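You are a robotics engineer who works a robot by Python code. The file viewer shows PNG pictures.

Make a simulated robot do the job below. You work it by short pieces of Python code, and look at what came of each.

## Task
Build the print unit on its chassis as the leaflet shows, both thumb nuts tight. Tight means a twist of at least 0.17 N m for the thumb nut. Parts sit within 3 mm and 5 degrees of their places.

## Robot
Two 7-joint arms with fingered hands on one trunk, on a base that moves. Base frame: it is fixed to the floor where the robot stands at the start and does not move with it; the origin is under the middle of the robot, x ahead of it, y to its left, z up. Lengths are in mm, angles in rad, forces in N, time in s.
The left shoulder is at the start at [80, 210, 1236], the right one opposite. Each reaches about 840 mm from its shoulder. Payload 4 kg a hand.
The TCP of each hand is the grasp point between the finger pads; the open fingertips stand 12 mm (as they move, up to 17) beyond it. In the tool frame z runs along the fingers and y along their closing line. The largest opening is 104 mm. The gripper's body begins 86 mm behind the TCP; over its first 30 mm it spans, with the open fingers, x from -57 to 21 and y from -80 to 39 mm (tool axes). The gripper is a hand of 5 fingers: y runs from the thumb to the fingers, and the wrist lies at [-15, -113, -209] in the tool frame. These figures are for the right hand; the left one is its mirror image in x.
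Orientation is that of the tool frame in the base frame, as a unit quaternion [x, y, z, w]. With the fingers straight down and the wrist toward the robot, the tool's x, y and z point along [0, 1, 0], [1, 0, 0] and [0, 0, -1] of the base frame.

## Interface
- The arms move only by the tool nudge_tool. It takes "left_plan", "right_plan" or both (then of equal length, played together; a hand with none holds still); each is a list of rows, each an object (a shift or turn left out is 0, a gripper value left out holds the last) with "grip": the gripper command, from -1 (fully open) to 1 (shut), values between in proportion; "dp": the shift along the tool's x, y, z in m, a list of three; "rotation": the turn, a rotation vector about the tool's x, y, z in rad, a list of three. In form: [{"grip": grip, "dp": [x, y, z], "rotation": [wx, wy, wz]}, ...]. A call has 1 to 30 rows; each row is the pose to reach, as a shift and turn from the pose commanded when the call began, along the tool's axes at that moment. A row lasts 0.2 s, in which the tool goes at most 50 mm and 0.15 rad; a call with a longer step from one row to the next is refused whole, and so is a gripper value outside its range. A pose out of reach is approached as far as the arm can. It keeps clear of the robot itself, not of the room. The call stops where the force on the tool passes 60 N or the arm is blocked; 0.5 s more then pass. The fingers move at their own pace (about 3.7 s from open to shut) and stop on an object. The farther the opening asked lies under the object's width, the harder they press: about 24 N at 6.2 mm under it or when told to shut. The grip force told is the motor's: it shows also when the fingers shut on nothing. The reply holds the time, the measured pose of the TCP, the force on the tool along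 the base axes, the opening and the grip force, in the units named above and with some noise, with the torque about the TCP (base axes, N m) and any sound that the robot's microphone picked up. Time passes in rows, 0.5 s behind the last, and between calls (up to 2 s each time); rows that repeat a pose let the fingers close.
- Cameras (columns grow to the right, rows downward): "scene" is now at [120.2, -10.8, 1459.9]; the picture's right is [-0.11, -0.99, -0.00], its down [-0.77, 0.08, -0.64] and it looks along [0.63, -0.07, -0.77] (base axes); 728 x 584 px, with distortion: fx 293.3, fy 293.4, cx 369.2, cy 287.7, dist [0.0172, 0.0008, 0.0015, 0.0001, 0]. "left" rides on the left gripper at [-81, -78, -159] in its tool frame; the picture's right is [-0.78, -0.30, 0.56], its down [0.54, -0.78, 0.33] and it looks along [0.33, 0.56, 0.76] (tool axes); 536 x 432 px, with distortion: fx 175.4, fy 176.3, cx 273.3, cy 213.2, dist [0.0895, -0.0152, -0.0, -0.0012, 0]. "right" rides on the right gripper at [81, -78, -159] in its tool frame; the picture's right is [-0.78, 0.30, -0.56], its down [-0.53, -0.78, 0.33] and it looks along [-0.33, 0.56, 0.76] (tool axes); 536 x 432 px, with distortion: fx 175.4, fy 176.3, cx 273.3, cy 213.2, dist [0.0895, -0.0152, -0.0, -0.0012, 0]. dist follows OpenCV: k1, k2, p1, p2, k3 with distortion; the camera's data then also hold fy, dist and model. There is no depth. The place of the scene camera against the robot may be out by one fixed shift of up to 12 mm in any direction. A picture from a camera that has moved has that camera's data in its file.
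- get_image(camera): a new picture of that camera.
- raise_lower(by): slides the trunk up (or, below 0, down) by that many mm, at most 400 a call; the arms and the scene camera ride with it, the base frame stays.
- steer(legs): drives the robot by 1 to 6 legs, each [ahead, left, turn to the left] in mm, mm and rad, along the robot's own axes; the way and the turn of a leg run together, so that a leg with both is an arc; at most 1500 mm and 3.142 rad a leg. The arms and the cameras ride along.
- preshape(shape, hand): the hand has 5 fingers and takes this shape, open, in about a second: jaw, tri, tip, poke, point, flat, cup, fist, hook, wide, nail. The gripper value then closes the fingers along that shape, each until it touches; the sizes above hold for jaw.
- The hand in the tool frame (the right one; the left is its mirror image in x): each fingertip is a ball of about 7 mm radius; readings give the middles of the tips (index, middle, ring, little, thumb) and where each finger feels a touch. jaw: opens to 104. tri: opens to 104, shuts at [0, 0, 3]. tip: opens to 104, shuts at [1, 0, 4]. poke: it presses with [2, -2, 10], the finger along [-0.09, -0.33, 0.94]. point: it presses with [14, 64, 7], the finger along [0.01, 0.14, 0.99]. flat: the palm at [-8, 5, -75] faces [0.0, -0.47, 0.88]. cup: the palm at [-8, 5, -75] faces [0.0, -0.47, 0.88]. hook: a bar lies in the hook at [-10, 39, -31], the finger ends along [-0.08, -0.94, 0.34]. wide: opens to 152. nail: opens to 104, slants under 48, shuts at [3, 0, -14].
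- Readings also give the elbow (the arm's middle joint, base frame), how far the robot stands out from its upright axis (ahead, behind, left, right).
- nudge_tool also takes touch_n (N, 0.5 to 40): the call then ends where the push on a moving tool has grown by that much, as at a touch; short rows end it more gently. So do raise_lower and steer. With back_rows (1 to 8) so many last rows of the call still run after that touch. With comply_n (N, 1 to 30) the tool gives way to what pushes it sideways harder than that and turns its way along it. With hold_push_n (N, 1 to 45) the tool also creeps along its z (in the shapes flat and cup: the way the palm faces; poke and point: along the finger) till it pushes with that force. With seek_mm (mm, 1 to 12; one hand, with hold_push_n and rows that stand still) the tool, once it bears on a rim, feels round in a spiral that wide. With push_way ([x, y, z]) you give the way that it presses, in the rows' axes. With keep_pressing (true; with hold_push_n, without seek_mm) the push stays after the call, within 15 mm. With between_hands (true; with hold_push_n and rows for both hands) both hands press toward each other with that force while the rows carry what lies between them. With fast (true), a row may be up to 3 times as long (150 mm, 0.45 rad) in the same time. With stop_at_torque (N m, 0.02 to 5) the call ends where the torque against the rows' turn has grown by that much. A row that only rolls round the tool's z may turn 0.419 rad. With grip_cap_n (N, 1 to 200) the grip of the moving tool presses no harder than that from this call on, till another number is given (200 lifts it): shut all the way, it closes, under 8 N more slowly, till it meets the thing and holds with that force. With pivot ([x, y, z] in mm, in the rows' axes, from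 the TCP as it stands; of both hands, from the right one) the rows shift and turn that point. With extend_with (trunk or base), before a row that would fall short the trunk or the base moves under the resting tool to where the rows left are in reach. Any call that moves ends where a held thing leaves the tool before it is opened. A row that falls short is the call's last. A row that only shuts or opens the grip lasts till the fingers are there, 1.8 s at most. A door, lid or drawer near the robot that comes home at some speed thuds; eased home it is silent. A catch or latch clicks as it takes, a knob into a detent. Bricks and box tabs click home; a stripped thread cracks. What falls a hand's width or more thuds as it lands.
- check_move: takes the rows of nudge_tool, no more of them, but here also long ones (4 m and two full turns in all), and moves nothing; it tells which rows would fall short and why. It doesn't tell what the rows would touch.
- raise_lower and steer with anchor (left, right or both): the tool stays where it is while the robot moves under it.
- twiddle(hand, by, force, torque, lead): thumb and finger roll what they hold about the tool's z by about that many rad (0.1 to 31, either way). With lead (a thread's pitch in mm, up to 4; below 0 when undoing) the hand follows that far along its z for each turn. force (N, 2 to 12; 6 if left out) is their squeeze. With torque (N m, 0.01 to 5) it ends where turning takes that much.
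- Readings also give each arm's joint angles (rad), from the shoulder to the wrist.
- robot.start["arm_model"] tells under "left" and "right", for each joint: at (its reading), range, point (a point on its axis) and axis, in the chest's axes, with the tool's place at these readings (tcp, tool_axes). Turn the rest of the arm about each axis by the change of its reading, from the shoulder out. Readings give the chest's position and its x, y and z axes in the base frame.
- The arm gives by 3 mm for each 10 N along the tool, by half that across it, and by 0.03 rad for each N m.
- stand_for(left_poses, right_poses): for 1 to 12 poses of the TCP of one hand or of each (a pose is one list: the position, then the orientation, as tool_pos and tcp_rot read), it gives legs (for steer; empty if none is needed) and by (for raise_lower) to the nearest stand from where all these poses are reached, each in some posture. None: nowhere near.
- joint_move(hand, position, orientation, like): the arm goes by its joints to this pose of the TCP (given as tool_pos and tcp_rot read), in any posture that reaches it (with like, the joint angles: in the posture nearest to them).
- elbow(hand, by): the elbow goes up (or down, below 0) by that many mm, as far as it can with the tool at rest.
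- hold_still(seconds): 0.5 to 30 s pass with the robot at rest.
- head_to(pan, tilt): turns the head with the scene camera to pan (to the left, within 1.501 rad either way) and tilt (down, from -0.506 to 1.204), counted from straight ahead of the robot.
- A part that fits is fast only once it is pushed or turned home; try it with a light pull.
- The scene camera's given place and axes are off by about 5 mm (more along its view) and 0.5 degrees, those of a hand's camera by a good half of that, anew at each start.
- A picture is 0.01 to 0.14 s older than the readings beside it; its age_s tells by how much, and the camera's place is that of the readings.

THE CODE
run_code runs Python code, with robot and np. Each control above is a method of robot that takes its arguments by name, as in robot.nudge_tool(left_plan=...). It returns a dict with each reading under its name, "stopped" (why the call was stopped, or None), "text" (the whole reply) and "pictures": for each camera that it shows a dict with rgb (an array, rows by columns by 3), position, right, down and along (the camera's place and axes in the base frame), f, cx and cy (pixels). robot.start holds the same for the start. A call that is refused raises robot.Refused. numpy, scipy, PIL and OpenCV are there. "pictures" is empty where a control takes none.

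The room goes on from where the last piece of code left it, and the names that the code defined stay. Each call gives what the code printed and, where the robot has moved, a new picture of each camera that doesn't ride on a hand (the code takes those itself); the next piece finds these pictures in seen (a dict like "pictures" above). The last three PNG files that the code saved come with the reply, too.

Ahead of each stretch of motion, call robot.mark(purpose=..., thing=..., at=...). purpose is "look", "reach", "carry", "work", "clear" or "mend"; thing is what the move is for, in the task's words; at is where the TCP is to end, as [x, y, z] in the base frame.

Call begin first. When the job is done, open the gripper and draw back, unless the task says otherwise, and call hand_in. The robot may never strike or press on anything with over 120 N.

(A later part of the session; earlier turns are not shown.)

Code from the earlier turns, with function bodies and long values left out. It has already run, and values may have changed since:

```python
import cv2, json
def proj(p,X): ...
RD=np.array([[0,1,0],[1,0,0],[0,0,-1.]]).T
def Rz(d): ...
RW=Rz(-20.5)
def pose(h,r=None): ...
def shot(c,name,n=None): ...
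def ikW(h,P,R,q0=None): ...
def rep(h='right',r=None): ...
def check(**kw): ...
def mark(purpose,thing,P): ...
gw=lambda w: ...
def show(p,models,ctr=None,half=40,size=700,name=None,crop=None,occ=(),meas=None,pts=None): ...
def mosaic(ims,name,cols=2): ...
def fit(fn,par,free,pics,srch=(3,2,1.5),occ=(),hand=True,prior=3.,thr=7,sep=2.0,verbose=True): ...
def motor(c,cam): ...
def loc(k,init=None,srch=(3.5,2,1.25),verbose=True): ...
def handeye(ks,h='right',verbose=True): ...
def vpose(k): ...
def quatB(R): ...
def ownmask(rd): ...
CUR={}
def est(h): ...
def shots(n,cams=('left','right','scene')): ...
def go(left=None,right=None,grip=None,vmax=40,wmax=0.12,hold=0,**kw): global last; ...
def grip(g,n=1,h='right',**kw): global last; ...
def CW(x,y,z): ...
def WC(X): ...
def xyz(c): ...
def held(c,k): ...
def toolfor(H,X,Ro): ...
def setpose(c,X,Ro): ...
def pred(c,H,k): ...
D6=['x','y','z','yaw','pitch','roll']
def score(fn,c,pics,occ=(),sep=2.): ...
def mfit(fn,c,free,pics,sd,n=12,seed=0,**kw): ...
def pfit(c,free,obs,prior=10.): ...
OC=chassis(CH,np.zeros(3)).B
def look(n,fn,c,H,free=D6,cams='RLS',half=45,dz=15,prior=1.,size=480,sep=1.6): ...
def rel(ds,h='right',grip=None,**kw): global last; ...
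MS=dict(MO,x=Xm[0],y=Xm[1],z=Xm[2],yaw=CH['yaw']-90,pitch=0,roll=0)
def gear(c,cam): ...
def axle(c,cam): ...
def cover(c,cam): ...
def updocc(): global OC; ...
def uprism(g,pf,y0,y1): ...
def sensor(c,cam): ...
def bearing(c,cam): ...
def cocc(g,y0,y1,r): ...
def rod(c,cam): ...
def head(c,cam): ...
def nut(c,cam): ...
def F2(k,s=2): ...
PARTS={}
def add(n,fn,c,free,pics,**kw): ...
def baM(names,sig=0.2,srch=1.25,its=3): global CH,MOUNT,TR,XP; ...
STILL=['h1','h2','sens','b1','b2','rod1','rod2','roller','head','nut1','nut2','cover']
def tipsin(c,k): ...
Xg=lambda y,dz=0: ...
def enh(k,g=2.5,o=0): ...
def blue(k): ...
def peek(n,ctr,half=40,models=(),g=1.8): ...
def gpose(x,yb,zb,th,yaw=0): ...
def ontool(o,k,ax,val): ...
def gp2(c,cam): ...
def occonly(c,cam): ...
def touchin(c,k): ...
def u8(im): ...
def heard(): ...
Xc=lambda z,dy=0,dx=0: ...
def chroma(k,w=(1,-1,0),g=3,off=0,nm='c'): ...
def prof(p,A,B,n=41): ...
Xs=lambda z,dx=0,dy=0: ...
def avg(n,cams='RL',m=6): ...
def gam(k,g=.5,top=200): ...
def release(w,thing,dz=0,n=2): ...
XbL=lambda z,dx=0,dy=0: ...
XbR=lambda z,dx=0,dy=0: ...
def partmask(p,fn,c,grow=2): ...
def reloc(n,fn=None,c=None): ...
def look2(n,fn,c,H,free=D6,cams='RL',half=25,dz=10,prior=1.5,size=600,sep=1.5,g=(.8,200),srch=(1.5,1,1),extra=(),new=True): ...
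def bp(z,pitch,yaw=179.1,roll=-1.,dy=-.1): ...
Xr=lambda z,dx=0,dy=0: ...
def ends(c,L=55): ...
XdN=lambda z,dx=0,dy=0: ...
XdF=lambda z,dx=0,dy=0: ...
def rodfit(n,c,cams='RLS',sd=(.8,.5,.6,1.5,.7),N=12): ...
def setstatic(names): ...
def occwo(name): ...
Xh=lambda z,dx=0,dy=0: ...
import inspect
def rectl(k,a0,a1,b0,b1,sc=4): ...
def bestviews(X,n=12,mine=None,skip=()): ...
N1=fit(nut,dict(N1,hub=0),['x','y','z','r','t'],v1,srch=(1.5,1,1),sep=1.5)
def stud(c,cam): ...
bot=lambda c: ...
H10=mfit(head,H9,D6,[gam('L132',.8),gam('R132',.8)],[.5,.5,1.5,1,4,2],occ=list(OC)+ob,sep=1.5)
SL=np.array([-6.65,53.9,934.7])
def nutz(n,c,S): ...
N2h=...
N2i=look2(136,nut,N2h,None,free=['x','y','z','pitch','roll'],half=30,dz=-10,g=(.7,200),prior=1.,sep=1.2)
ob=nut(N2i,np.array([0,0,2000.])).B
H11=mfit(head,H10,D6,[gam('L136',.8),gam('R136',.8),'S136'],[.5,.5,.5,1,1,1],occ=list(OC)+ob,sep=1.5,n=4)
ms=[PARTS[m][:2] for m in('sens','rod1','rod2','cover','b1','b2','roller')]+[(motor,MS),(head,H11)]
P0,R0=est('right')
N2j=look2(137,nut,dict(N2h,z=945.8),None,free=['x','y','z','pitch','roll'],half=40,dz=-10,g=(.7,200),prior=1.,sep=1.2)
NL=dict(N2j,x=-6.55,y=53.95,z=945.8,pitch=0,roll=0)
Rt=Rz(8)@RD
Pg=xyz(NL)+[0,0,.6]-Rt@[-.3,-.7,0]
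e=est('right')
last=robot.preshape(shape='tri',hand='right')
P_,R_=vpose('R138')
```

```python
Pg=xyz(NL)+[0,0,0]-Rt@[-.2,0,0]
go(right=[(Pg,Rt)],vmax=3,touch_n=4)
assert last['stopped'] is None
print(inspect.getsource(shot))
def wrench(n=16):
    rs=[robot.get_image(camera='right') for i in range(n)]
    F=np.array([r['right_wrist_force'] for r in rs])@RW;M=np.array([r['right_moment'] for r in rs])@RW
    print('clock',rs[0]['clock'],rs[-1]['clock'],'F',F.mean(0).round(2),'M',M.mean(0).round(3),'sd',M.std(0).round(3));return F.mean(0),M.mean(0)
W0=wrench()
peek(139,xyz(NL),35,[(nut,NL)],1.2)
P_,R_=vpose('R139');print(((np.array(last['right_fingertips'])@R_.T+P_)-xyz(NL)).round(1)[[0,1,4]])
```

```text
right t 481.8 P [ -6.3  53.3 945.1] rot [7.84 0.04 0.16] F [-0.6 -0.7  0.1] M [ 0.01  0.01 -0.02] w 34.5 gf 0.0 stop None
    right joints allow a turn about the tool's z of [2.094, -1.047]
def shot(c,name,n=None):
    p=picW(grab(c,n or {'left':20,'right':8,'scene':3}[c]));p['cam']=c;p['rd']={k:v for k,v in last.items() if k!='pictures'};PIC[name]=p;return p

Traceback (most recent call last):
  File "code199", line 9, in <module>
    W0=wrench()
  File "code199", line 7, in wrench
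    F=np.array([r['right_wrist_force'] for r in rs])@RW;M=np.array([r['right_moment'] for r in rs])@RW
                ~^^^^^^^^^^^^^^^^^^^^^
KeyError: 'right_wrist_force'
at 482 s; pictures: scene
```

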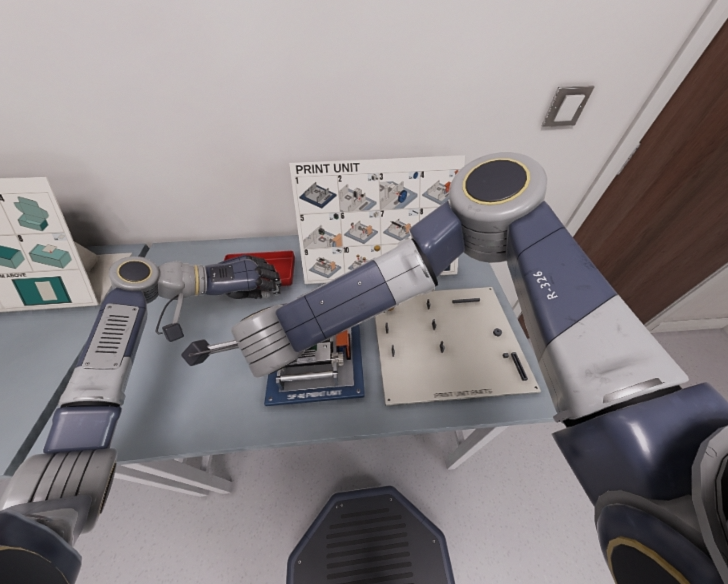

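```python
peek(139,xyz(NL),35,[(nut,NL)],1.2)
def tips3(k,c):
    P_,R_=vpose(k);t=((np.array(last['right_fingertips'])@R_.T+P_)-xyz(c))[[0,1,4]];print('tips',t.round(1).tolist(),'ang',np.degrees(np.arctan2(t[:,1],t[:,0])).round(),'rad',np.hypot(t[:,0],t[:,1]).round(1))
tips3('R139',NL)
```

```text
L139 d [-0.3 -1.2  0.2  0.9  0.5  0.6] sd [0.22 0.18 0.13] leaf 12 edges [199, 25, 11, 15, 25] med 0.37
R139 d [ 0.  -0.9 -0.2 -2.4  0.7 -1.4] sd [0.18 0.24 0.18] leaf 25 edges [161, 11, 7] med 0.28
S139 d [-0.3 -0.4  1.   0.3  0.1  0.3] sd [0.67 0.82 0.35] leaf 29 edges [42, 29, 2, 5] med 0.28
vpose [ -6.44  53.89 944.61] [7.87 0.06 0.2 ] minus reading [-0.19  0.61 -0.49]
touch []
tips [[16.4, 61.8, 940.7], [18.2, 44.9, 940.3], [-10.2, 24.1, 999.8], [-10.2, 12.4, 1006.5], [-30.7, 46.8, 941.3]] [[8.2, 24.9, 3.9], [-8.8, 24.2, 4.3], [-24.9, -7.0, -55.3], [-36.5, -8.8, -62.0], [0.3, -23.9, 3.3]]
tips [[23.6, 11.5, -5.1], [25.3, -5.4, -5.5], [-23.6, -3.0, -4.5]] ang [  26.  -12. -173.] rad [26.3 25.9 23.8]
at 482 s; pictures: a.png
```

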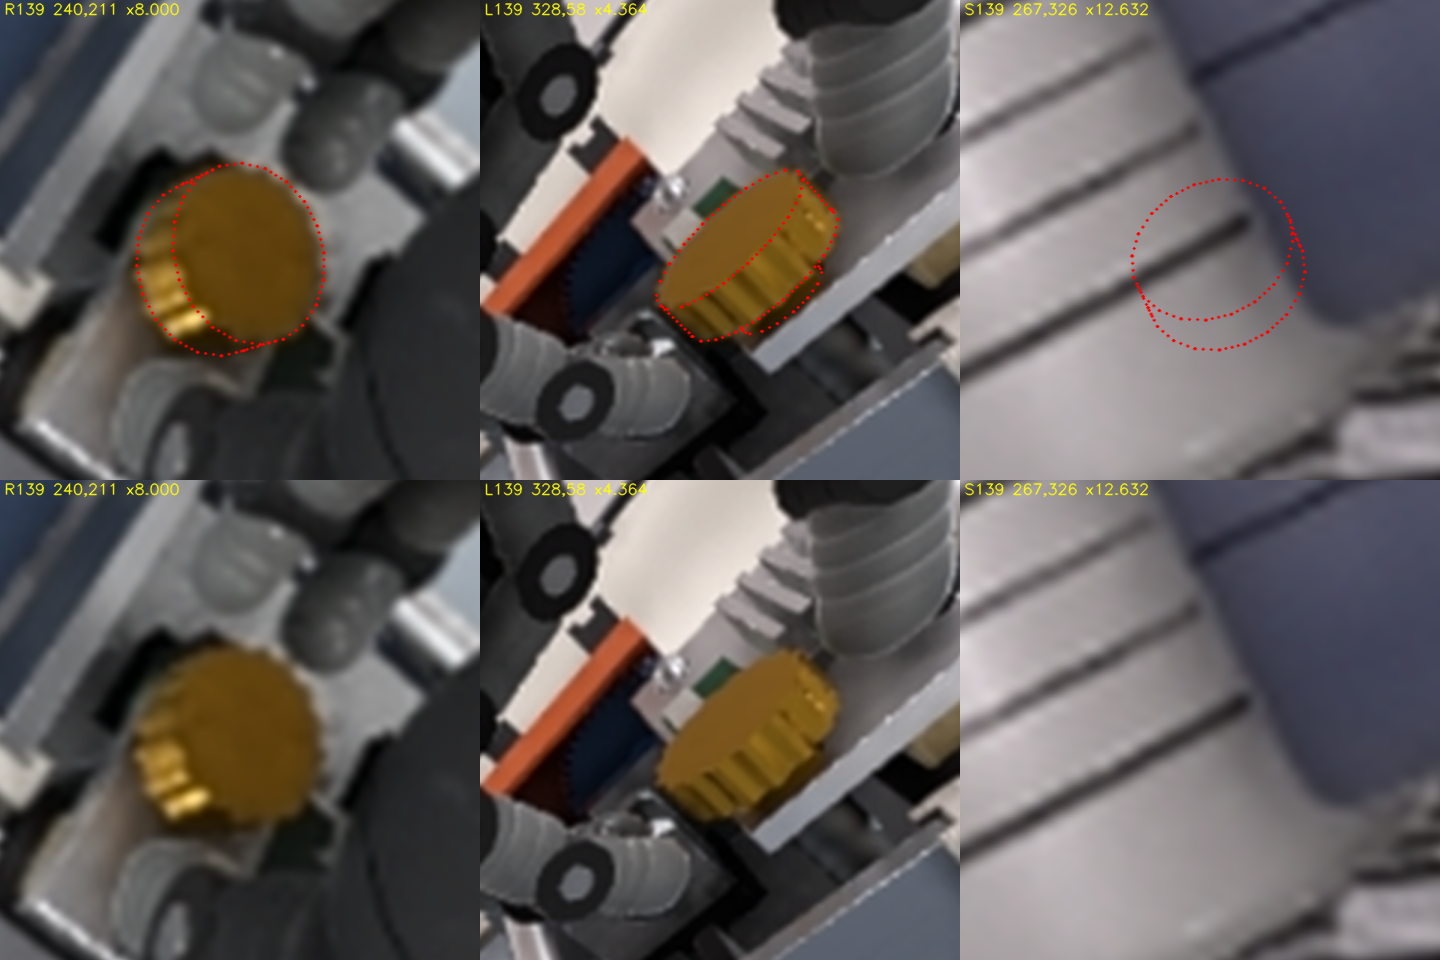

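```python
mark('work','thumb nut',Pg)
rel([[0,0,1.0]]*2,grip=gw(28),grip_cap_n=20)
grip(1,2,grip_cap_n=20)
peek(140,xyz(NL),30,[(nut,NL)],1.2);tips3('R140',NL)
```

```text
right t 483.1 P [ -6.2  53.  946.3] rot [7.75 0.04 0.16] F [ 0.5 -0.1  0.9] M [-0.01  0.04  0.  ] w 26.4 gf 0.0 stop None
    right joints allow a turn about the tool's z of [2.094, -1.047]
right t 484.6 P [ -6.6  53.4 946.1] rot [ 7.84 -0.02  0.26] F [-0.4  0.7 -0.7] M [ 0.03 -0.02 -0.01] w 16.6 gf 14.2 stop None
    right_mean force [0.39, 0.31, -0.08]
    right_touch [[5.6, 9.8, 4.0], [-6.9, 9.3, 3.3], None, None, [0.0, -13.4, 2.6]]
    right joints allow a turn about the tool's z of [2.094, -1.047]
[8.2, 12.9, 4.0] [0.1, -17.5, 2.6]
L140 d [-0.1 -1.2  0.1  0.6  0.6  0.8] sd [0.21 0.16 0.13] leaf 12 edges [204, 30, 25, 16, 23] med 0.41
R140 d [-0.4  0.1  0.2  0.3  1.5  0.6] sd [0.18 0.23 0.18] leaf 25 edges [161, 11, 7] med 0.25
S140 d [-0.6 -0.3  1.   0.2  0.4  0.5] sd [0.72 0.81 0.35] leaf 29 edges [44, 30, 3, 5] med 0.27
vpose [ -6.64  54.35 945.55] [7.93 0.04 0.21] minus reading [-0.03  0.99 -0.55]
touch [[1.6, 57.5, 941.6], [3.0, 45.1, 942.2], None, None, [-20.5, 48.5, 943.0]]
tips [[4.3, 60.5, 941.6], [8.1, 43.5, 941.2], [-10.3, 25.0, 1007.6], [-9.7, 13.4, 1011.7], [-24.6, 47.9, 943.0]] [[8.2, 12.9, 4.0], [-9.2, 14.1, 4.3], [-24.5, -6.9, -62.1], [-36.0, -8.0, -66.3], [0.1, -17.5, 2.6]]
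tips [[11.6, 10.3, -4.2], [15.1, -6.7, -4.6], [-17.4, -1.9, -2.8]] ang [  42.  -24. -174.] rad [15.5 16.6 17.5]
at 485 s; pictures: scene, a.png
```

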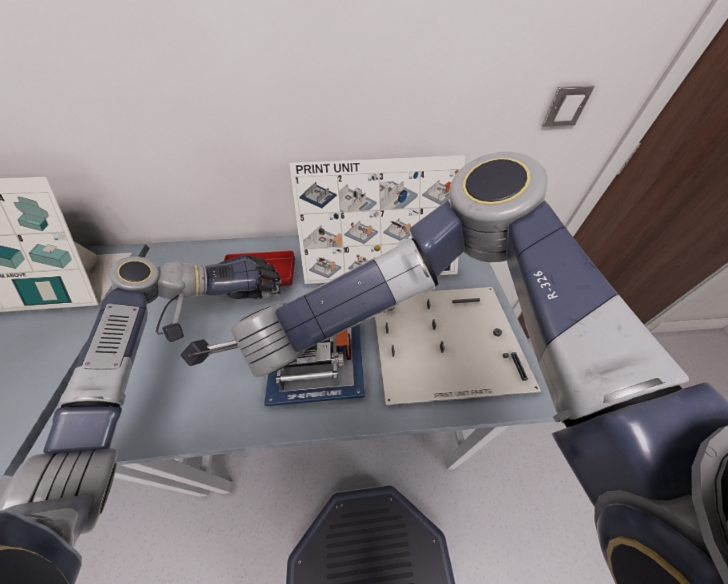

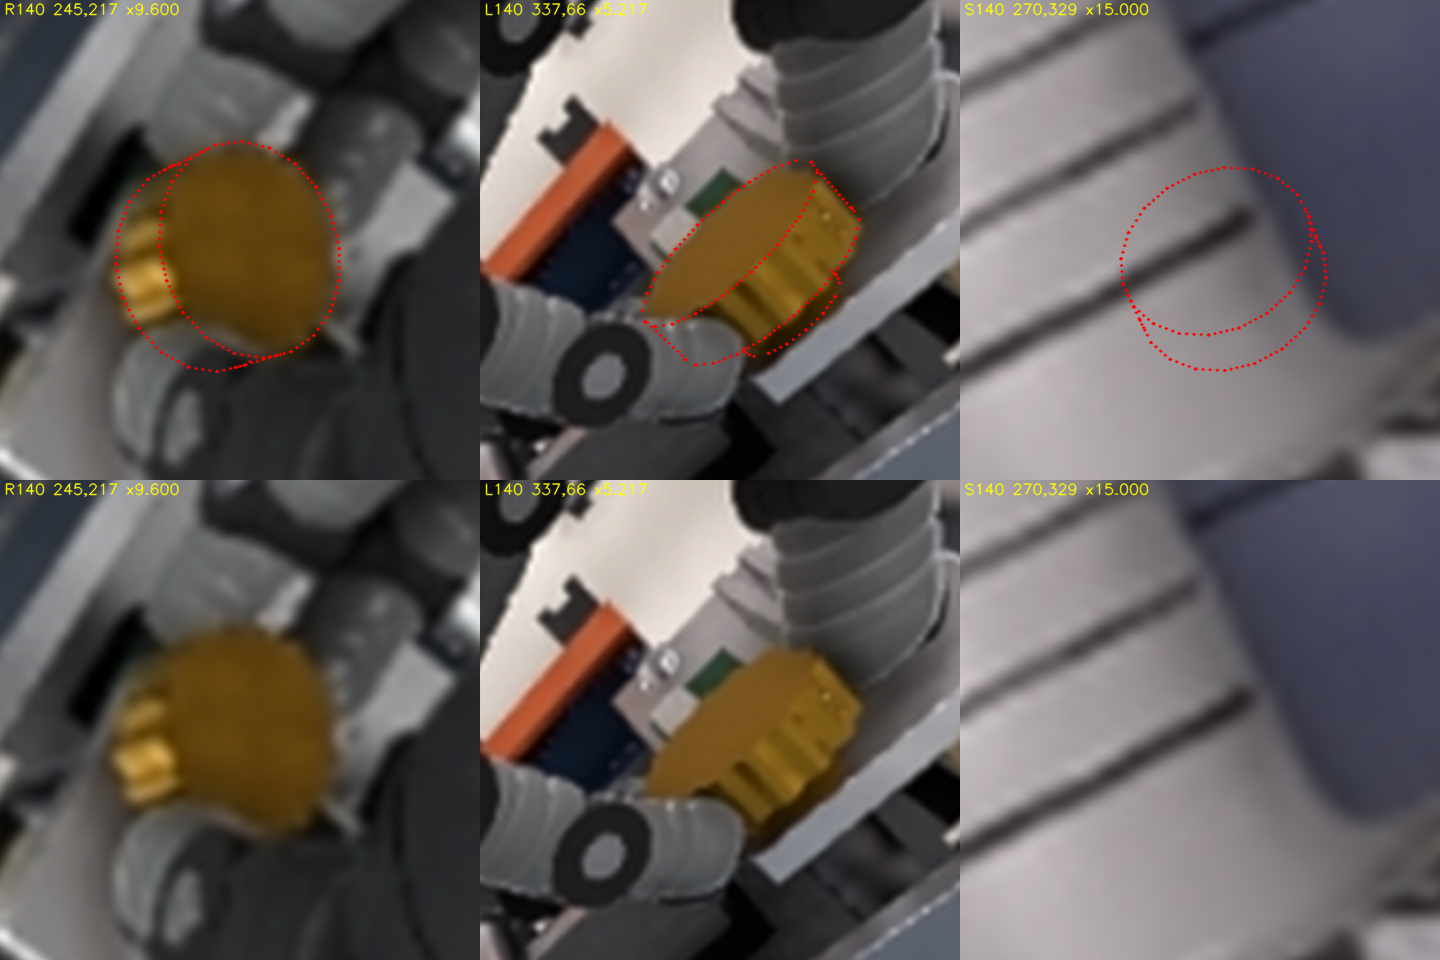

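```python
def wturn(deg,step=2.,**kw):
    global last
    n=int(np.ceil(abs(deg)/step));rows=[{'rotation':[0,0,float(np.radians(deg*(i+1)/n))]} for i in range(n)]
    last=robot.nudge_tool(right_plan=rows,**kw);rep();heard();print(last['right_moment'],[last['right_fingertips'][i] for i in(0,1,4)])
def unwrap(k,c,a0=10,a1=170):
    A,Z=np.meshgrid(np.radians(np.arange(a0,a1,.125)),np.arange(3,-13,-.125));Q=np.stack([c['x']+12*np.cos(A),c['y']+12*np.sin(A),c['z']+Z],-1)
    p=gam(k,.8,170);uv=proj(p,Q.reshape(-1,3)).reshape(A.shape+(2,)).astype(np.float32);im=cv2.remap(p['rgb'],uv[...,0],uv[...,1],cv2.INTER_LANCZOS4)
    for a in range(a0,a1,10): cv2.line(im,(int((a-a0)*8),0),(int((a-a0)*8),12),(255,0,0),1);cv2.putText(im,str(a),(int((a-a0)*8)+2,12),0,.4,(255,0,0),1)
    cv2.putText(im,k,(4,120),0,.5,(255,255,0),1);return im
wturn(12,stop_at_torque=.25)
peek(141,xyz(NL),30,[(nut,NL)],1.2);tips3('R141',NL)
mosaic([unwrap('L%d'%n,NL) for n in(135,137,139,140,141)],'b.png',1)
```

```text
right t 486.3 P [ -6.5  53.3 946.4] rot [-3.84  0.05  0.32] F [-0.7  1.3  0.1] M [ 0.05 -0.03  0.13] w 13.2 gf 20.3 stop None
    right_touch [[6.6, 8.7, 4.7], [-7.5, 8.4, 2.6], None, None, [-1.4, -13.3, 3.0]]
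    right joints allow a turn about the tool's z of [1.92, -1.222]
sound: []
[0.04, -0.05, 0.13] [[9.6, 12.4, 4.7], [-9.9, 12.6, 2.5], [-3.2, -18.9, 2.4]]
L141 d [-0.  -1.   0.1  0.7  0.6  0.4] sd [0.21 0.16 0.14] leaf 12 edges [189, 30, 27, 16, 21] med 0.38
R141 d [-1.  -0.   1.3 -2.   1.7 -0.6] sd [0.17 0.24 0.16] leaf 31 edges [159, 23] med 0.26
S141 d [-0.5 -0.3  1.   0.1  0.2  0.3] sd [0.7  0.8  0.36] leaf 27 edges [52, 29, 2, 5] med 0.34
vpose [ -6.48  54.55 945.75] [-3.78  0.13  0.27] minus reading [-0.    1.24 -0.65]
touch [[1.9, 56.8, 941.1], [0.9, 42.7, 943.1], None, None, [-20.4, 50.0, 942.8]]
tips [[5.8, 59.6, 941.1], [5.0, 40.1, 943.2], [-13.0, 25.9, 1010.9], [-14.6, 13.3, 1015.4], [-26.1, 48.5, 943.4]] [[9.6, 12.4, 4.7], [-9.9, 12.6, 2.5], [-24.7, -4.7, -65.2], [-37.4, -5.7, -69.8], [-3.2, -18.9, 2.4]]
tips [[13.1, 9.4, -4.7], [12.0, -10.1, -2.6], [-19.0, -1.3, -2.4]] ang [  36.  -40. -176.] rad [16.1 15.7 19.1]
at 486 s; pictures: scene, a.png, b.png
```

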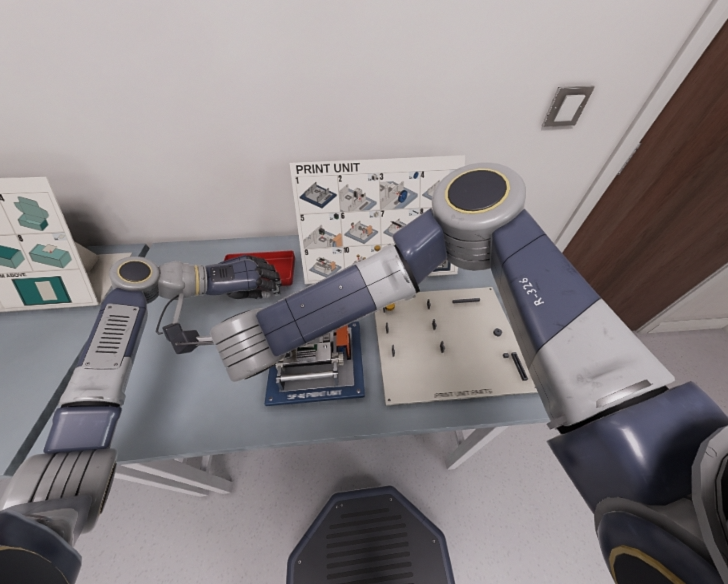

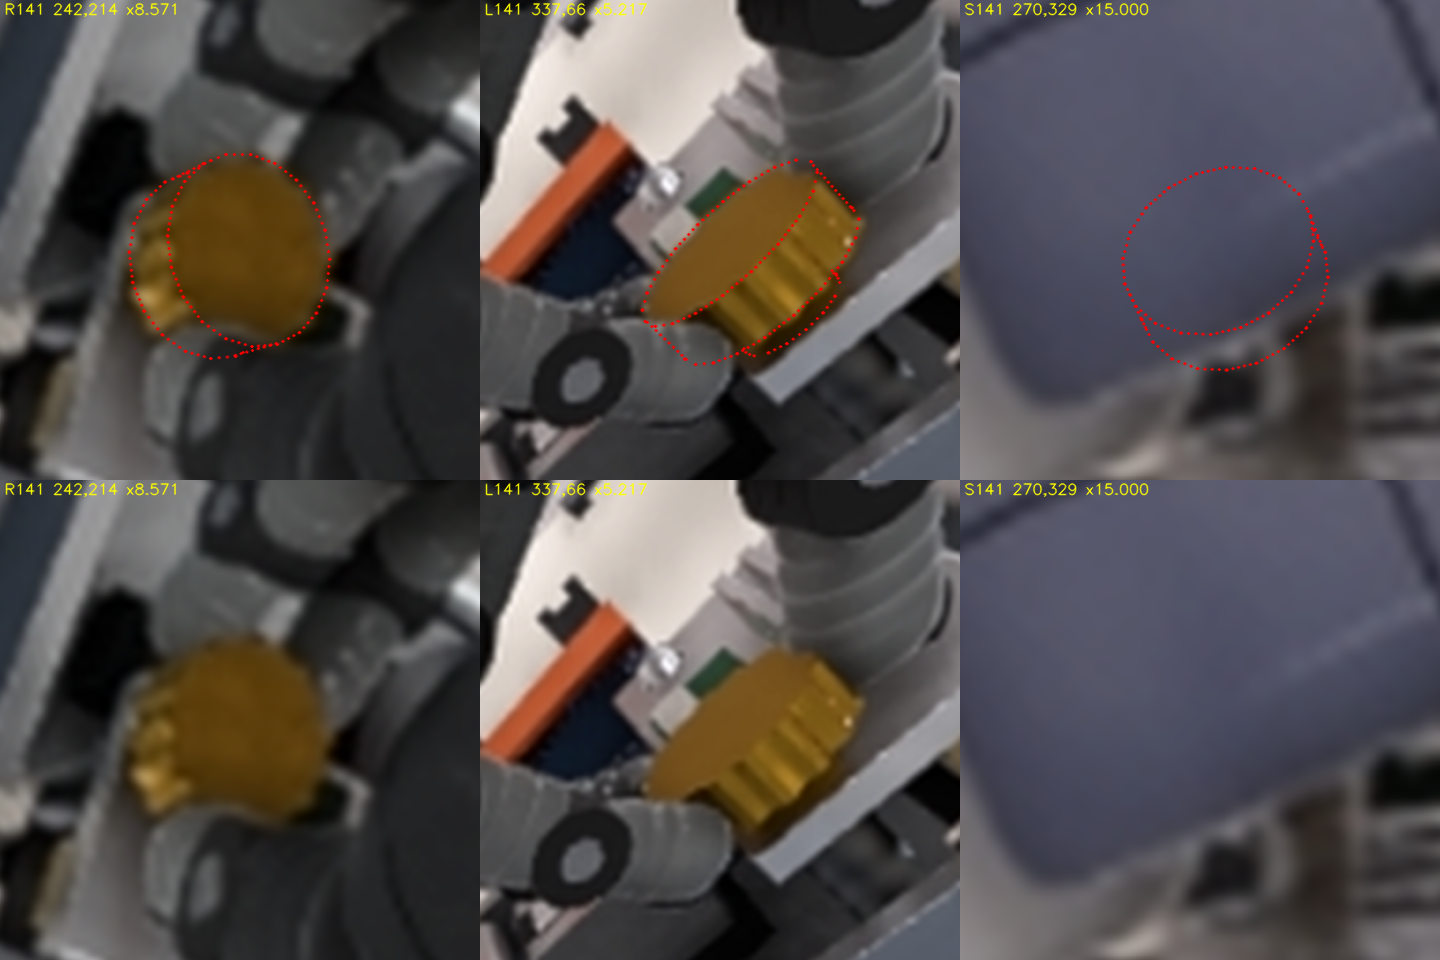

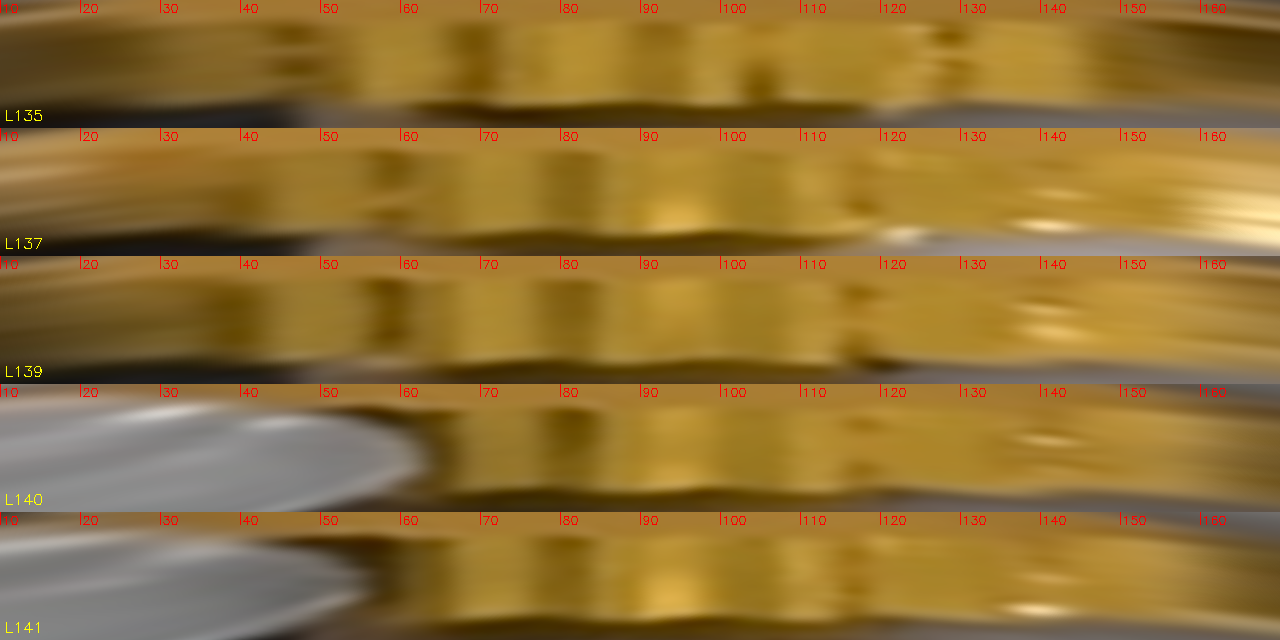

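```python
wturn(11,stop_at_torque=.13)
peek(142,xyz(NL),30,[(nut,NL)],1.2);tips3('R142',NL)
mosaic([unwrap('L%d'%n,NL) for n in(140,141,142)],'b.png',1)
```

```text
right t 487.8 P [ -6.7  53.1 946.5] rot [-14.73   0.09   0.24] F [-0.1  3.1  0.5] M [ 0.03 -0.01  0.2 ] w 13.0 gf 20.4 stop None
    right_touch [[8.1, 7.9, 4.2], [-6.9, 8.6, 4.4], None, None, [-2.4, -12.7, 3.0]]
    right joints allow a turn about the tool's z of [1.571, -1.396]
sound: []
[0.02, -0.02, 0.2] [[9.6, 12.4, 4.7], [-8.9, 12.5, 3.4], [-2.3, -18.0, 2.5]]
L142 d [-0.1 -1.   0.1  0.8  0.7  0.2] sd [0.22 0.16 0.14] leaf 12 edges [177, 31, 28, 1, 19, 19] med 0.39
R142 d [ 0.2  1.3  0.3  3.8 -1.5 -7. ] sd [0.17 0.32 0.19] leaf 30 edges [132, 15] med 0.23
S142 d [-0.4 -0.3  1.2  0.3  0.1  0.2] sd [0.69 0.8  0.36] leaf 23 edges [62, 26, 1, 2, 5, 3] med 0.3
vpose [ -6.41  54.41 945.9 ] [-14.18   0.14   0.11] minus reading [ 0.32  1.3  -0.6 ]
touch [[2.5, 56.6, 941.7], [-0.3, 41.8, 941.5], None, None, [-19.9, 51.2, 942.9]]
tips [[7.3, 57.0, 941.2], [3.1, 39.0, 942.5], [-17.2, 27.5, 1011.1], [-21.1, 15.4, 1015.7], [-25.1, 52.5, 943.4]] [[9.6, 12.4, 4.7], [-8.9, 12.5, 3.4], [-24.7, -4.7, -65.2], [-37.4, -5.7, -69.8], [-2.3, -18.0, 2.5]]
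tips [[14.5, 6.7, -4.6], [10.1, -11.2, -3.3], [-17.9, 2.6, -2.4]] ang [ 25. -48. 172.] rad [16.  15.1 18.1]
at 488 s; pictures: scene, a.png, b.png
```

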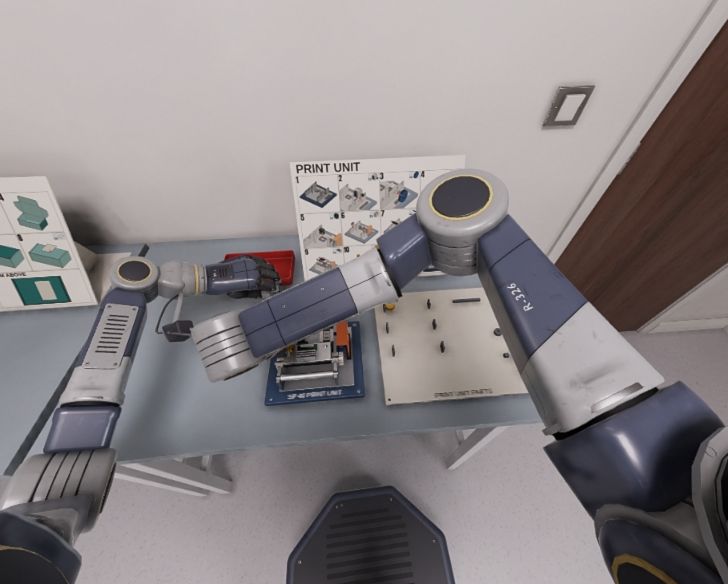

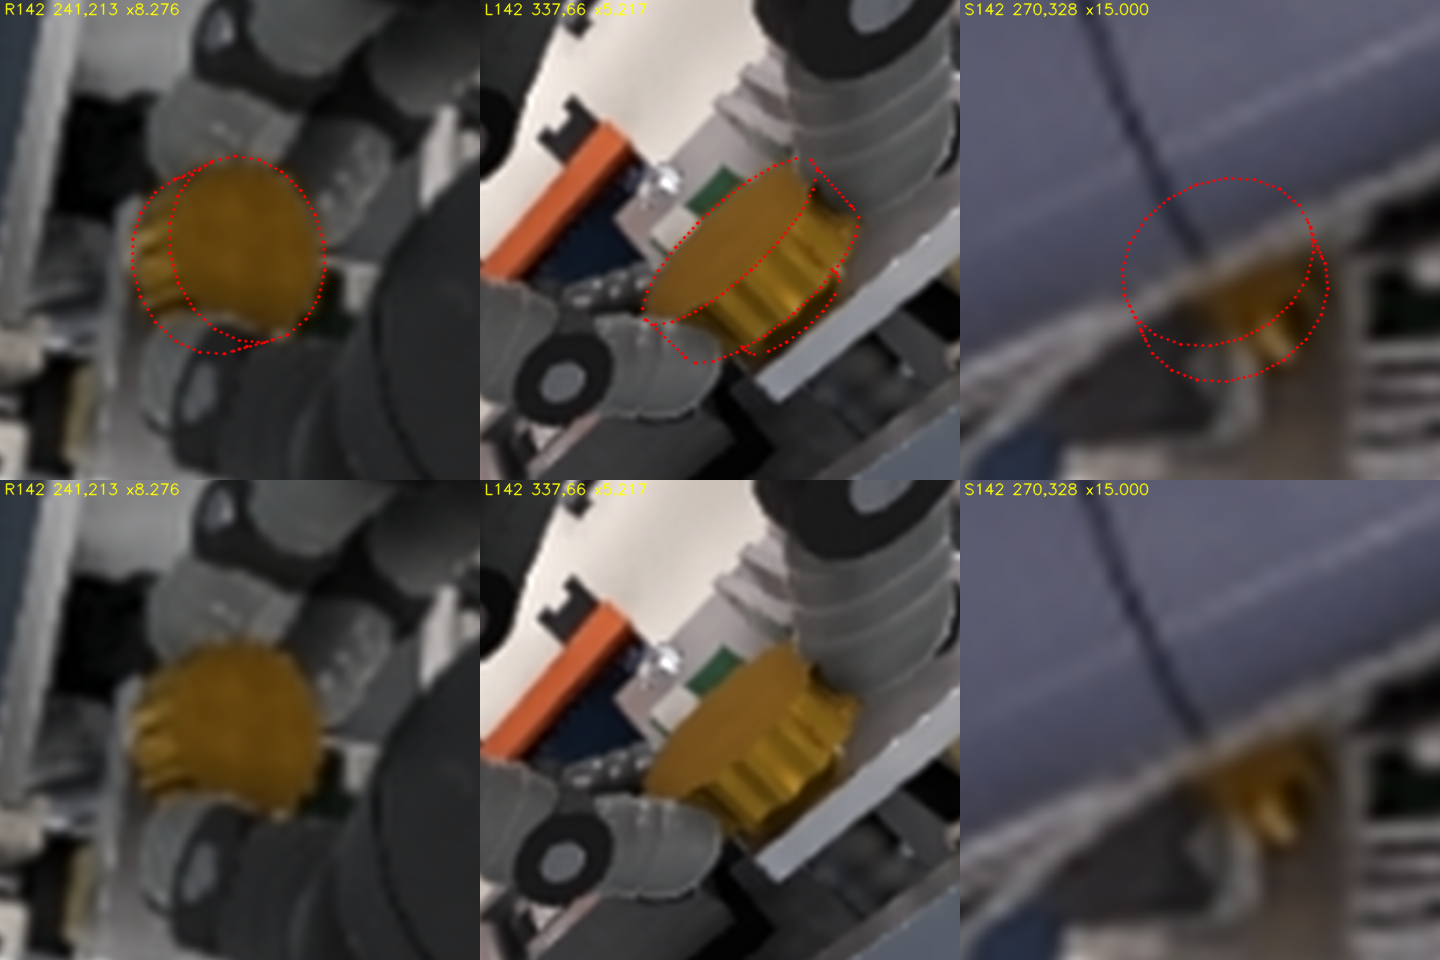

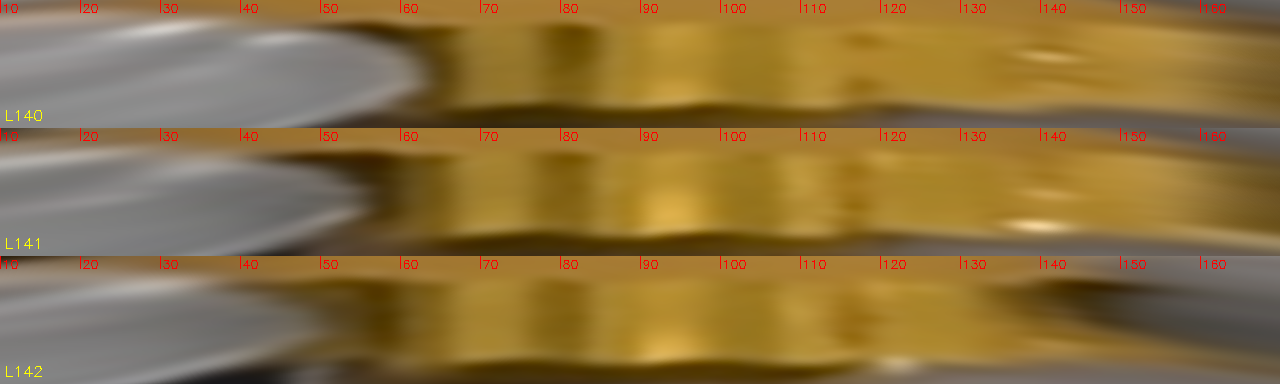

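```python
rows=[{'rotation':[0,0,float(np.radians(a))],'grip':1} for a in(0.5,1.5,3,4.5,6)]
last=robot.nudge_tool(right_plan=rows,grip_cap_n=30,stop_at_torque=.1);rep();heard();print([last['right_fingertips'][i] for i in(0,1,4)])
peek(143,xyz(NL),30,[(nut,NL)],1.2);tips3('R143',NL)
mosaic([unwrap('L%d'%n,NL) for n in(140,142,143)],'b.png',1)
```

```text
right t 489.7 P [ -7.3  54.  946.9] rot [-20.32   0.08   0.41] F [ 1.1  4.5 -0.5] M [ 0.04 -0.03  0.23] w 12.9 gf 24.1 stop None
    right_touch [[6.4, 9.0, 4.5], [-8.1, 9.3, 2.6], None, None, [-0.5, -12.6, 3.0]]
    right joints allow a turn about the tool's z of [1.571, -1.396]
sound: []
[[9.6, 12.4, 4.7], [-11.4, 13.1, 3.4], [-1.2, -17.2, 2.9]]
L143 d [-0.1 -1.   0.   0.7  0.7  0.3] sd [0.22 0.17 0.13] leaf 12 edges [181, 31, 31, 3, 19, 18] med 0.37
R143 d [-0.5 -0.6 -0.   2.8  0.1 -7.5] sd [0.21 0.39 0.24] leaf 25 edges [119, 11] med 0.26
S143 d [-0.4 -0.3  1.2  0.2  0.1  0.4] sd [0.69 0.78 0.36] leaf 23 edges [68, 27, 3, 3, 5, 4] med 0.28
vpose [ -6.55  55.33 946.03] [-19.99   0.24   0.26] minus reading [ 0.71  1.36 -0.87]
touch [[3.4, 54.5, 941.5], [-1.1, 40.7, 943.4], None, None, [-19.2, 55.1, 943.1]]
tips [[7.7, 56.4, 941.3], [1.4, 36.4, 942.5], [-19.5, 29.4, 1011.2], [-24.6, 17.7, 1015.8], [-23.8, 56.0, 943.2]] [[9.6, 12.4, 4.7], [-11.4, 13.1, 3.4], [-24.7, -4.7, -65.2], [-37.4, -5.7, -69.8], [-1.2, -17.2, 2.9]]
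tips [[14.9, 6.2, -4.5], [8.4, -13.8, -3.3], [-16.6, 6.1, -2.6]] ang [ 23. -59. 160.] rad [16.1 16.1 17.7]
at 490 s; pictures: scene, a.png, b.png
```

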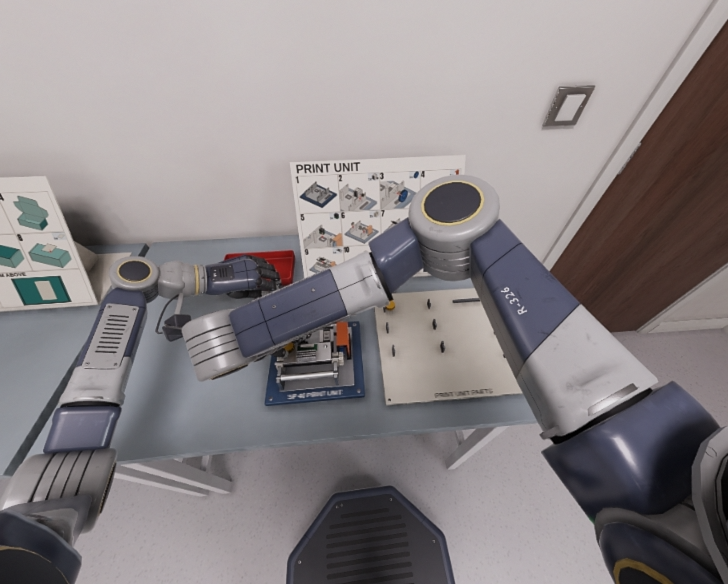

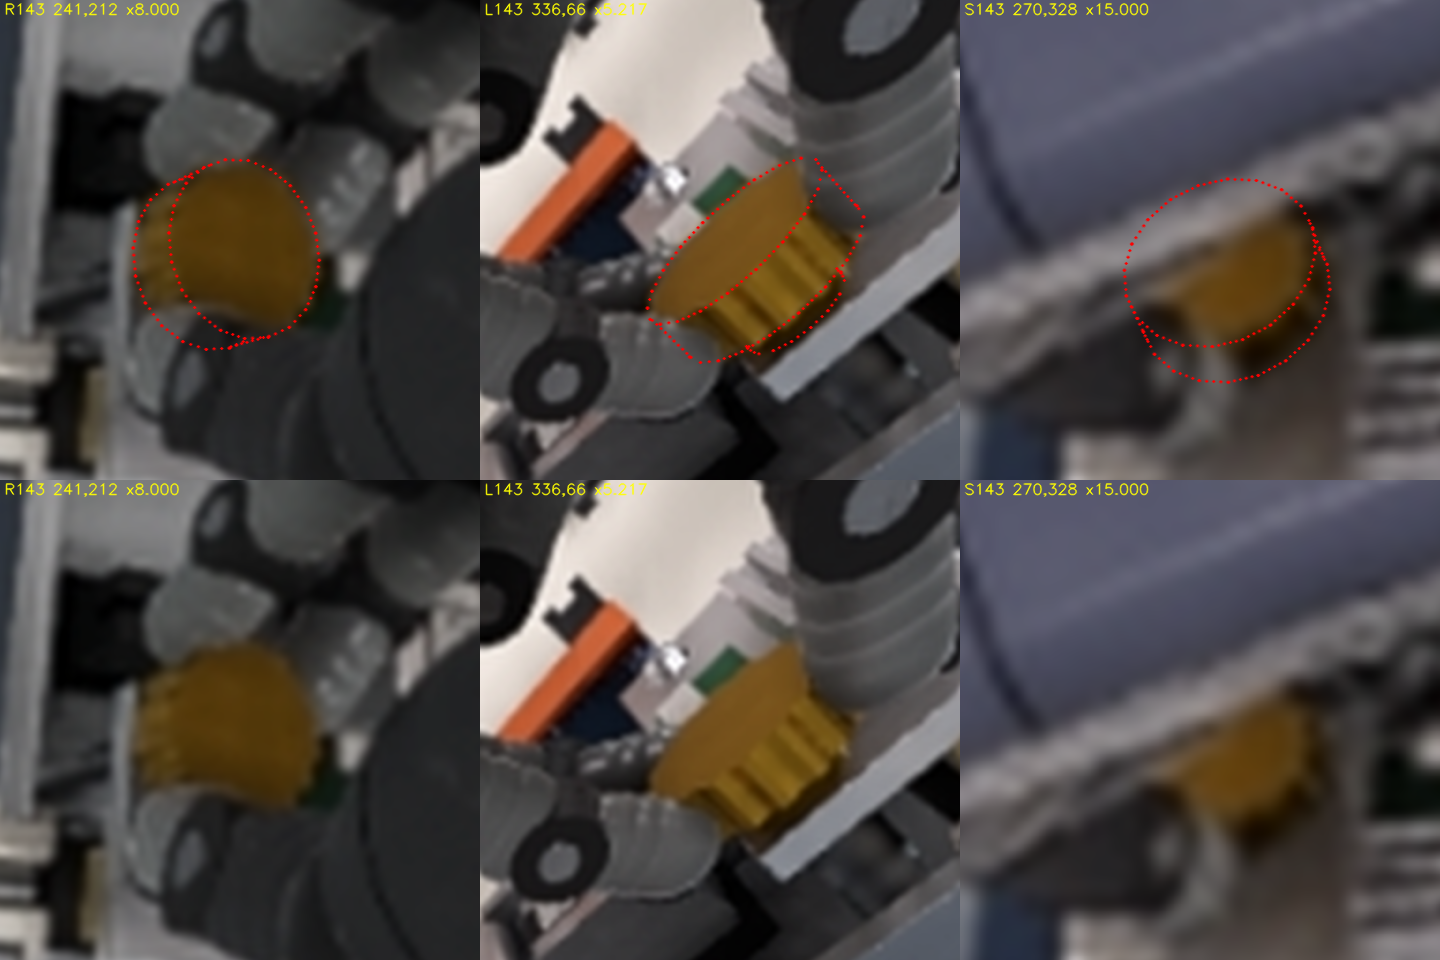

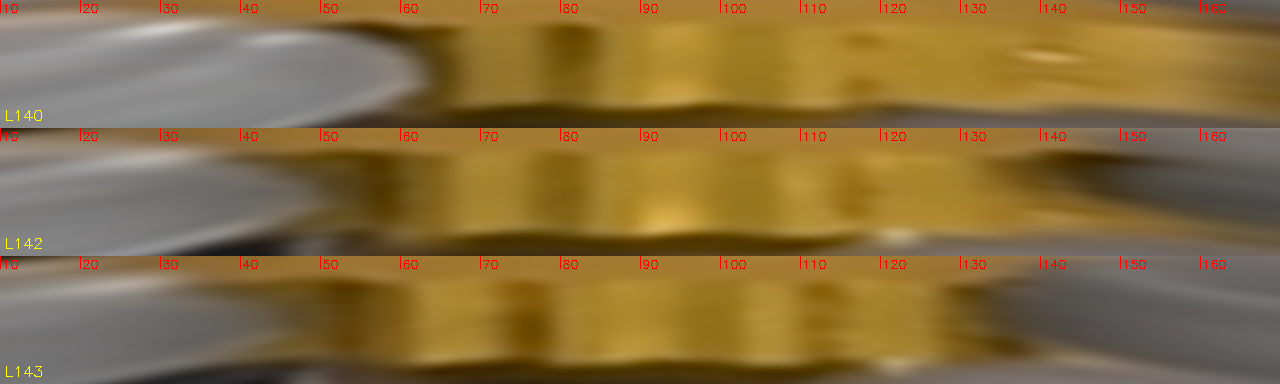

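```python
release(36,'thumb nut')
assert not any(last.get('right_touch') or [])
PARTS['nut2']=(nut,NL,['x','y','z']);STILL+=['head','nut2'];setstatic(STILL)
P0,R0=est('right')
go(right=[(P0+[0,0,28],Rz(6)@R0)],vmax=12)
assert last['stopped'] is None
Pg=xyz(N1)+[0,0,-4.4]-RD@np.array([-.3,-.3,4.9]);Ph=Pg+[0,0,24]
mark('reach','thumb nut',Pg)
e=est('right');last=robot.preshape(shape='tip',hand='right');CUR['right']=(last['clock'],)+tuple(e);rep()
wps=[([70,-95,974],RD),([110,-160,950],RD),(Ph,RD)]
check(right=wps)
print(ikW('right',Ph,RD))
```

```text
right t 492.3 P [ -7.3  52.9 946.3] rot [-20.11   0.33   0.32] F [-0.2  1.4  0.5] M [ 0.04  0.   -0.02] w 35.7 gf 0.1 stop None
    right_mean force [0.27, -0.09, 0.0]
    right joints allow a turn about the tool's z of [1.571, -1.396]
[9.4, 25.2, 4.1] [0.6, -25.6, 3.0]
right t 493.6 P [ -7.1  52.4 974.1] rot [-15.09   0.25   0.07] F [ 0.2  0.3 -0.3] M [ 0.03 -0.03 -0.03] w 35.7 gf 0.0 stop None
    right joints allow a turn about the tool's z of [1.571, -1.396]
right t 494.5 P [ -7.3  52.6 973.9] rot [-15.09   0.32  -0.02] F [-0.  -0.2  0.8] M [-0.02 -0.01  0.01] w 101.2 gf 0.0 stop None
every row is in reach
right fingertips at the last pose, as now bent (base frame): [[786.0, -103.0, 904.0], [726.0, -91.0, 951.0], [717.0, -105.0, 962.0], [712.0, -115.0, 969.0], [677.0, -63.0, 904.0]]
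(array([ 0.629,  1.093, -1.582,  1.623,  0.53 , -1.253,  1.095]), np.float64(0.0), np.float64(0.75), 'elbow', array([-139., -450., 1102.]), 'wrist', array([   6., -187., 1115.]))
at 495 s; pictures: scene
```

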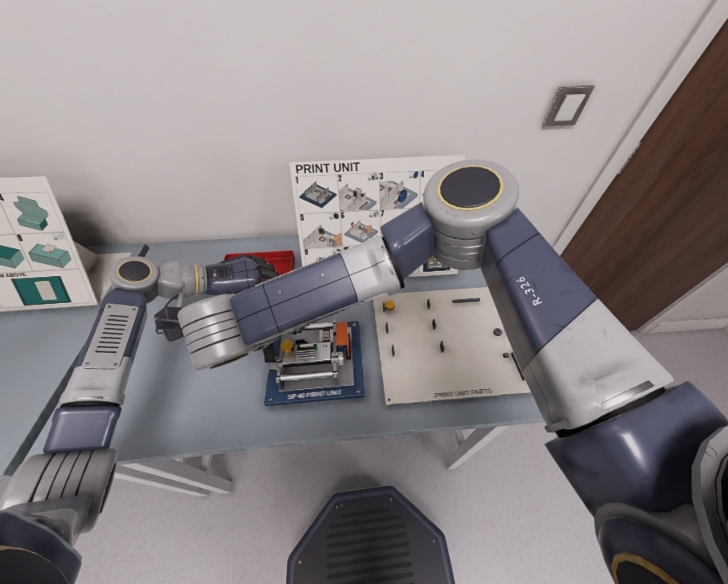

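```python
go(right=wps,grip=gw(35),vmax=24)
shots(144)
N1a=fit(nut,N1,['x','y'],[gam('R144',.7),'S144'],srch=(1.5,1),sep=1.5)
tipsin(N1,'R144')
mosaic([show(gam(k+'144',.8,200),ms,xyz(N1)+[0,0,8],35,600,occ=OC) for ms in([(nut,N1)],) for k in'RS'],'a.png',2)
```

```text
right t 498.4 P [ 115.2 -177.5  907.9] rot [-1.01 -0.05 -0.32] F [ 0.2 -0.   0.7] M [ 0.02 -0.02  0.01] w 36.6 gf 0.0 stop None
    right joints allow a turn about the tool's z of [2.443, -0.524]
L144 d [ 0.5  0.5 -0.1 -1.7  1.2  0.5] sd [0.17 0.1  0.11] leaf 12 edges [219, 53, 67, 5, 11, 18, 45, 135, 36] med 0.39
R144 d [-1.4  1.   0.   0.5 -0.1 -0.9] sd [0.14 0.08 0.05] leaf 18 edges [116, 21, 18, 37, 14, 41] med 0.45
S144 d [-0.6  0.5  0.9  1.1  0.5  0.2] sd [0.62 0.65 0.28] leaf 37 edges [128, 56, 25, 1, 5, 8, 21, 61, 23] med 0.3
vpose [ 114.74 -176.77  906.42] [-0.96 -0.11 -0.28] minus reading [-0.42  0.74 -1.48]
x=119.84(0.27) y=-172.34(0.32)
[('R144', 27, 0.23), ('S144', 9, 0.15)]
tips in part frame [[20.3, -4.8, 21.2], [-31.1, -4.0, 22.6]]
at 498 s; pictures: scene, a.png
```

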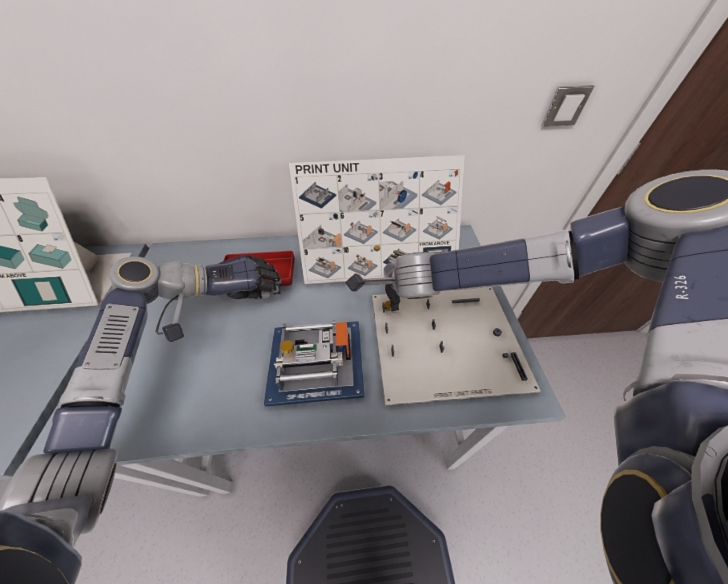

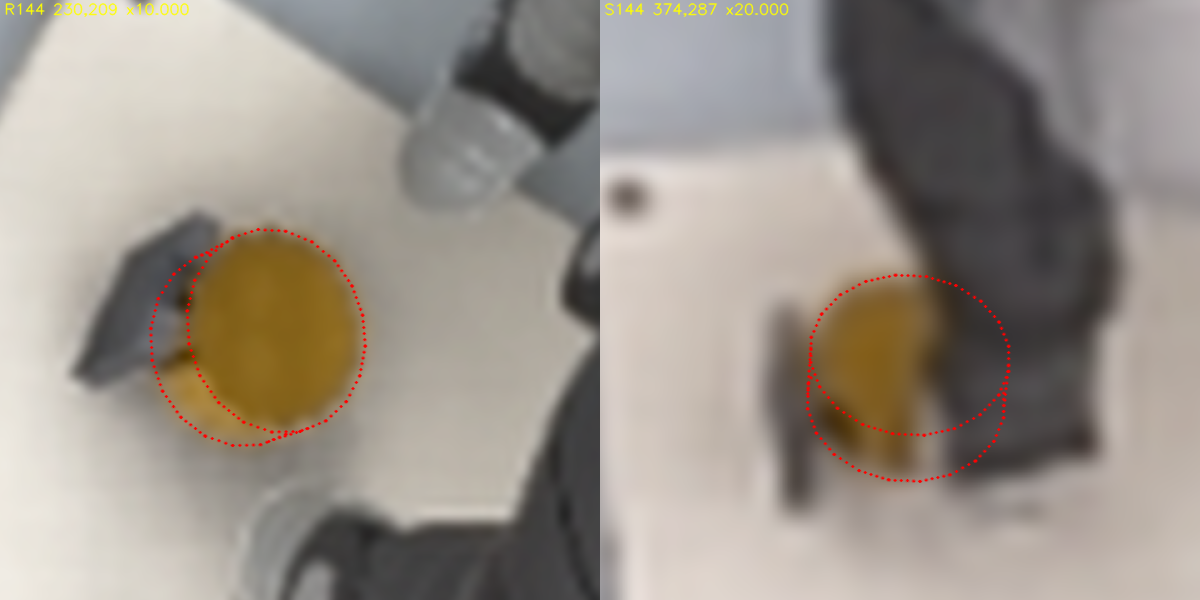

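```python
STILL.remove('nut1');setstatic(STILL);N1.update(h=16.3,hub=6.6,t=9.8)
go(right=[(Pg+[0,0,17],RD),(Pg,RD)],vmax=6,touch_n=4)
peek(145,xyz(N1)+[0,0,0],30,[(nut,N1)],1.3);tipsin(N1,'R145')
```

```text
right t 500.2 P [ 121.2 -174.2  883.4] rot [-0.02 -0.07  0.09] F [0.3 0.1 0.1] M [0.01 0.   0.  ] w 36.6 gf 0.1 stop None
    right joints allow a turn about the tool's z of [2.443, -0.524]
L145 d [ 0.4  0.5 -0.2 -1.8  1.4  0.7] sd [0.17 0.1  0.11] leaf 12 edges [230, 50, 67, 4, 11, 45, 139, 35] med 0.42
R145 d [-0.4  0.2  0.4  0.5  0.2 -2.1] sd [0.15 0.08 0.05] leaf 14 edges [141, 17, 8, 43, 36] med 0.55
S145 d [-0.7  0.6  0.9  1.2  0.5  0.3] sd [0.62 0.66 0.28] leaf 38 edges [128, 55, 25, 5, 21, 64, 23] med 0.31
vpose [ 120.21 -172.63  882.44] [-0.01 -0.05  0.06] minus reading [-0.97  1.56 -0.96]
touch []
tips [[147.5, -174.9, 878.4], [118.9, -183.5, 929.6], [116.1, -201.0, 937.6], [115.3, -211.0, 944.3], [96.1, -175.6, 879.8]] [[-0.2, 25.1, 4.1], [-8.4, -3.5, -47.2], [-25.9, -6.5, -55.2], [-35.9, -7.4, -61.9], [-0.3, -26.3, 2.6]]
tips in part frame [[25.8, -0.2, -2.8], [-25.6, -0.3, -1.4]]
at 500 s; pictures: scene, a.png
```

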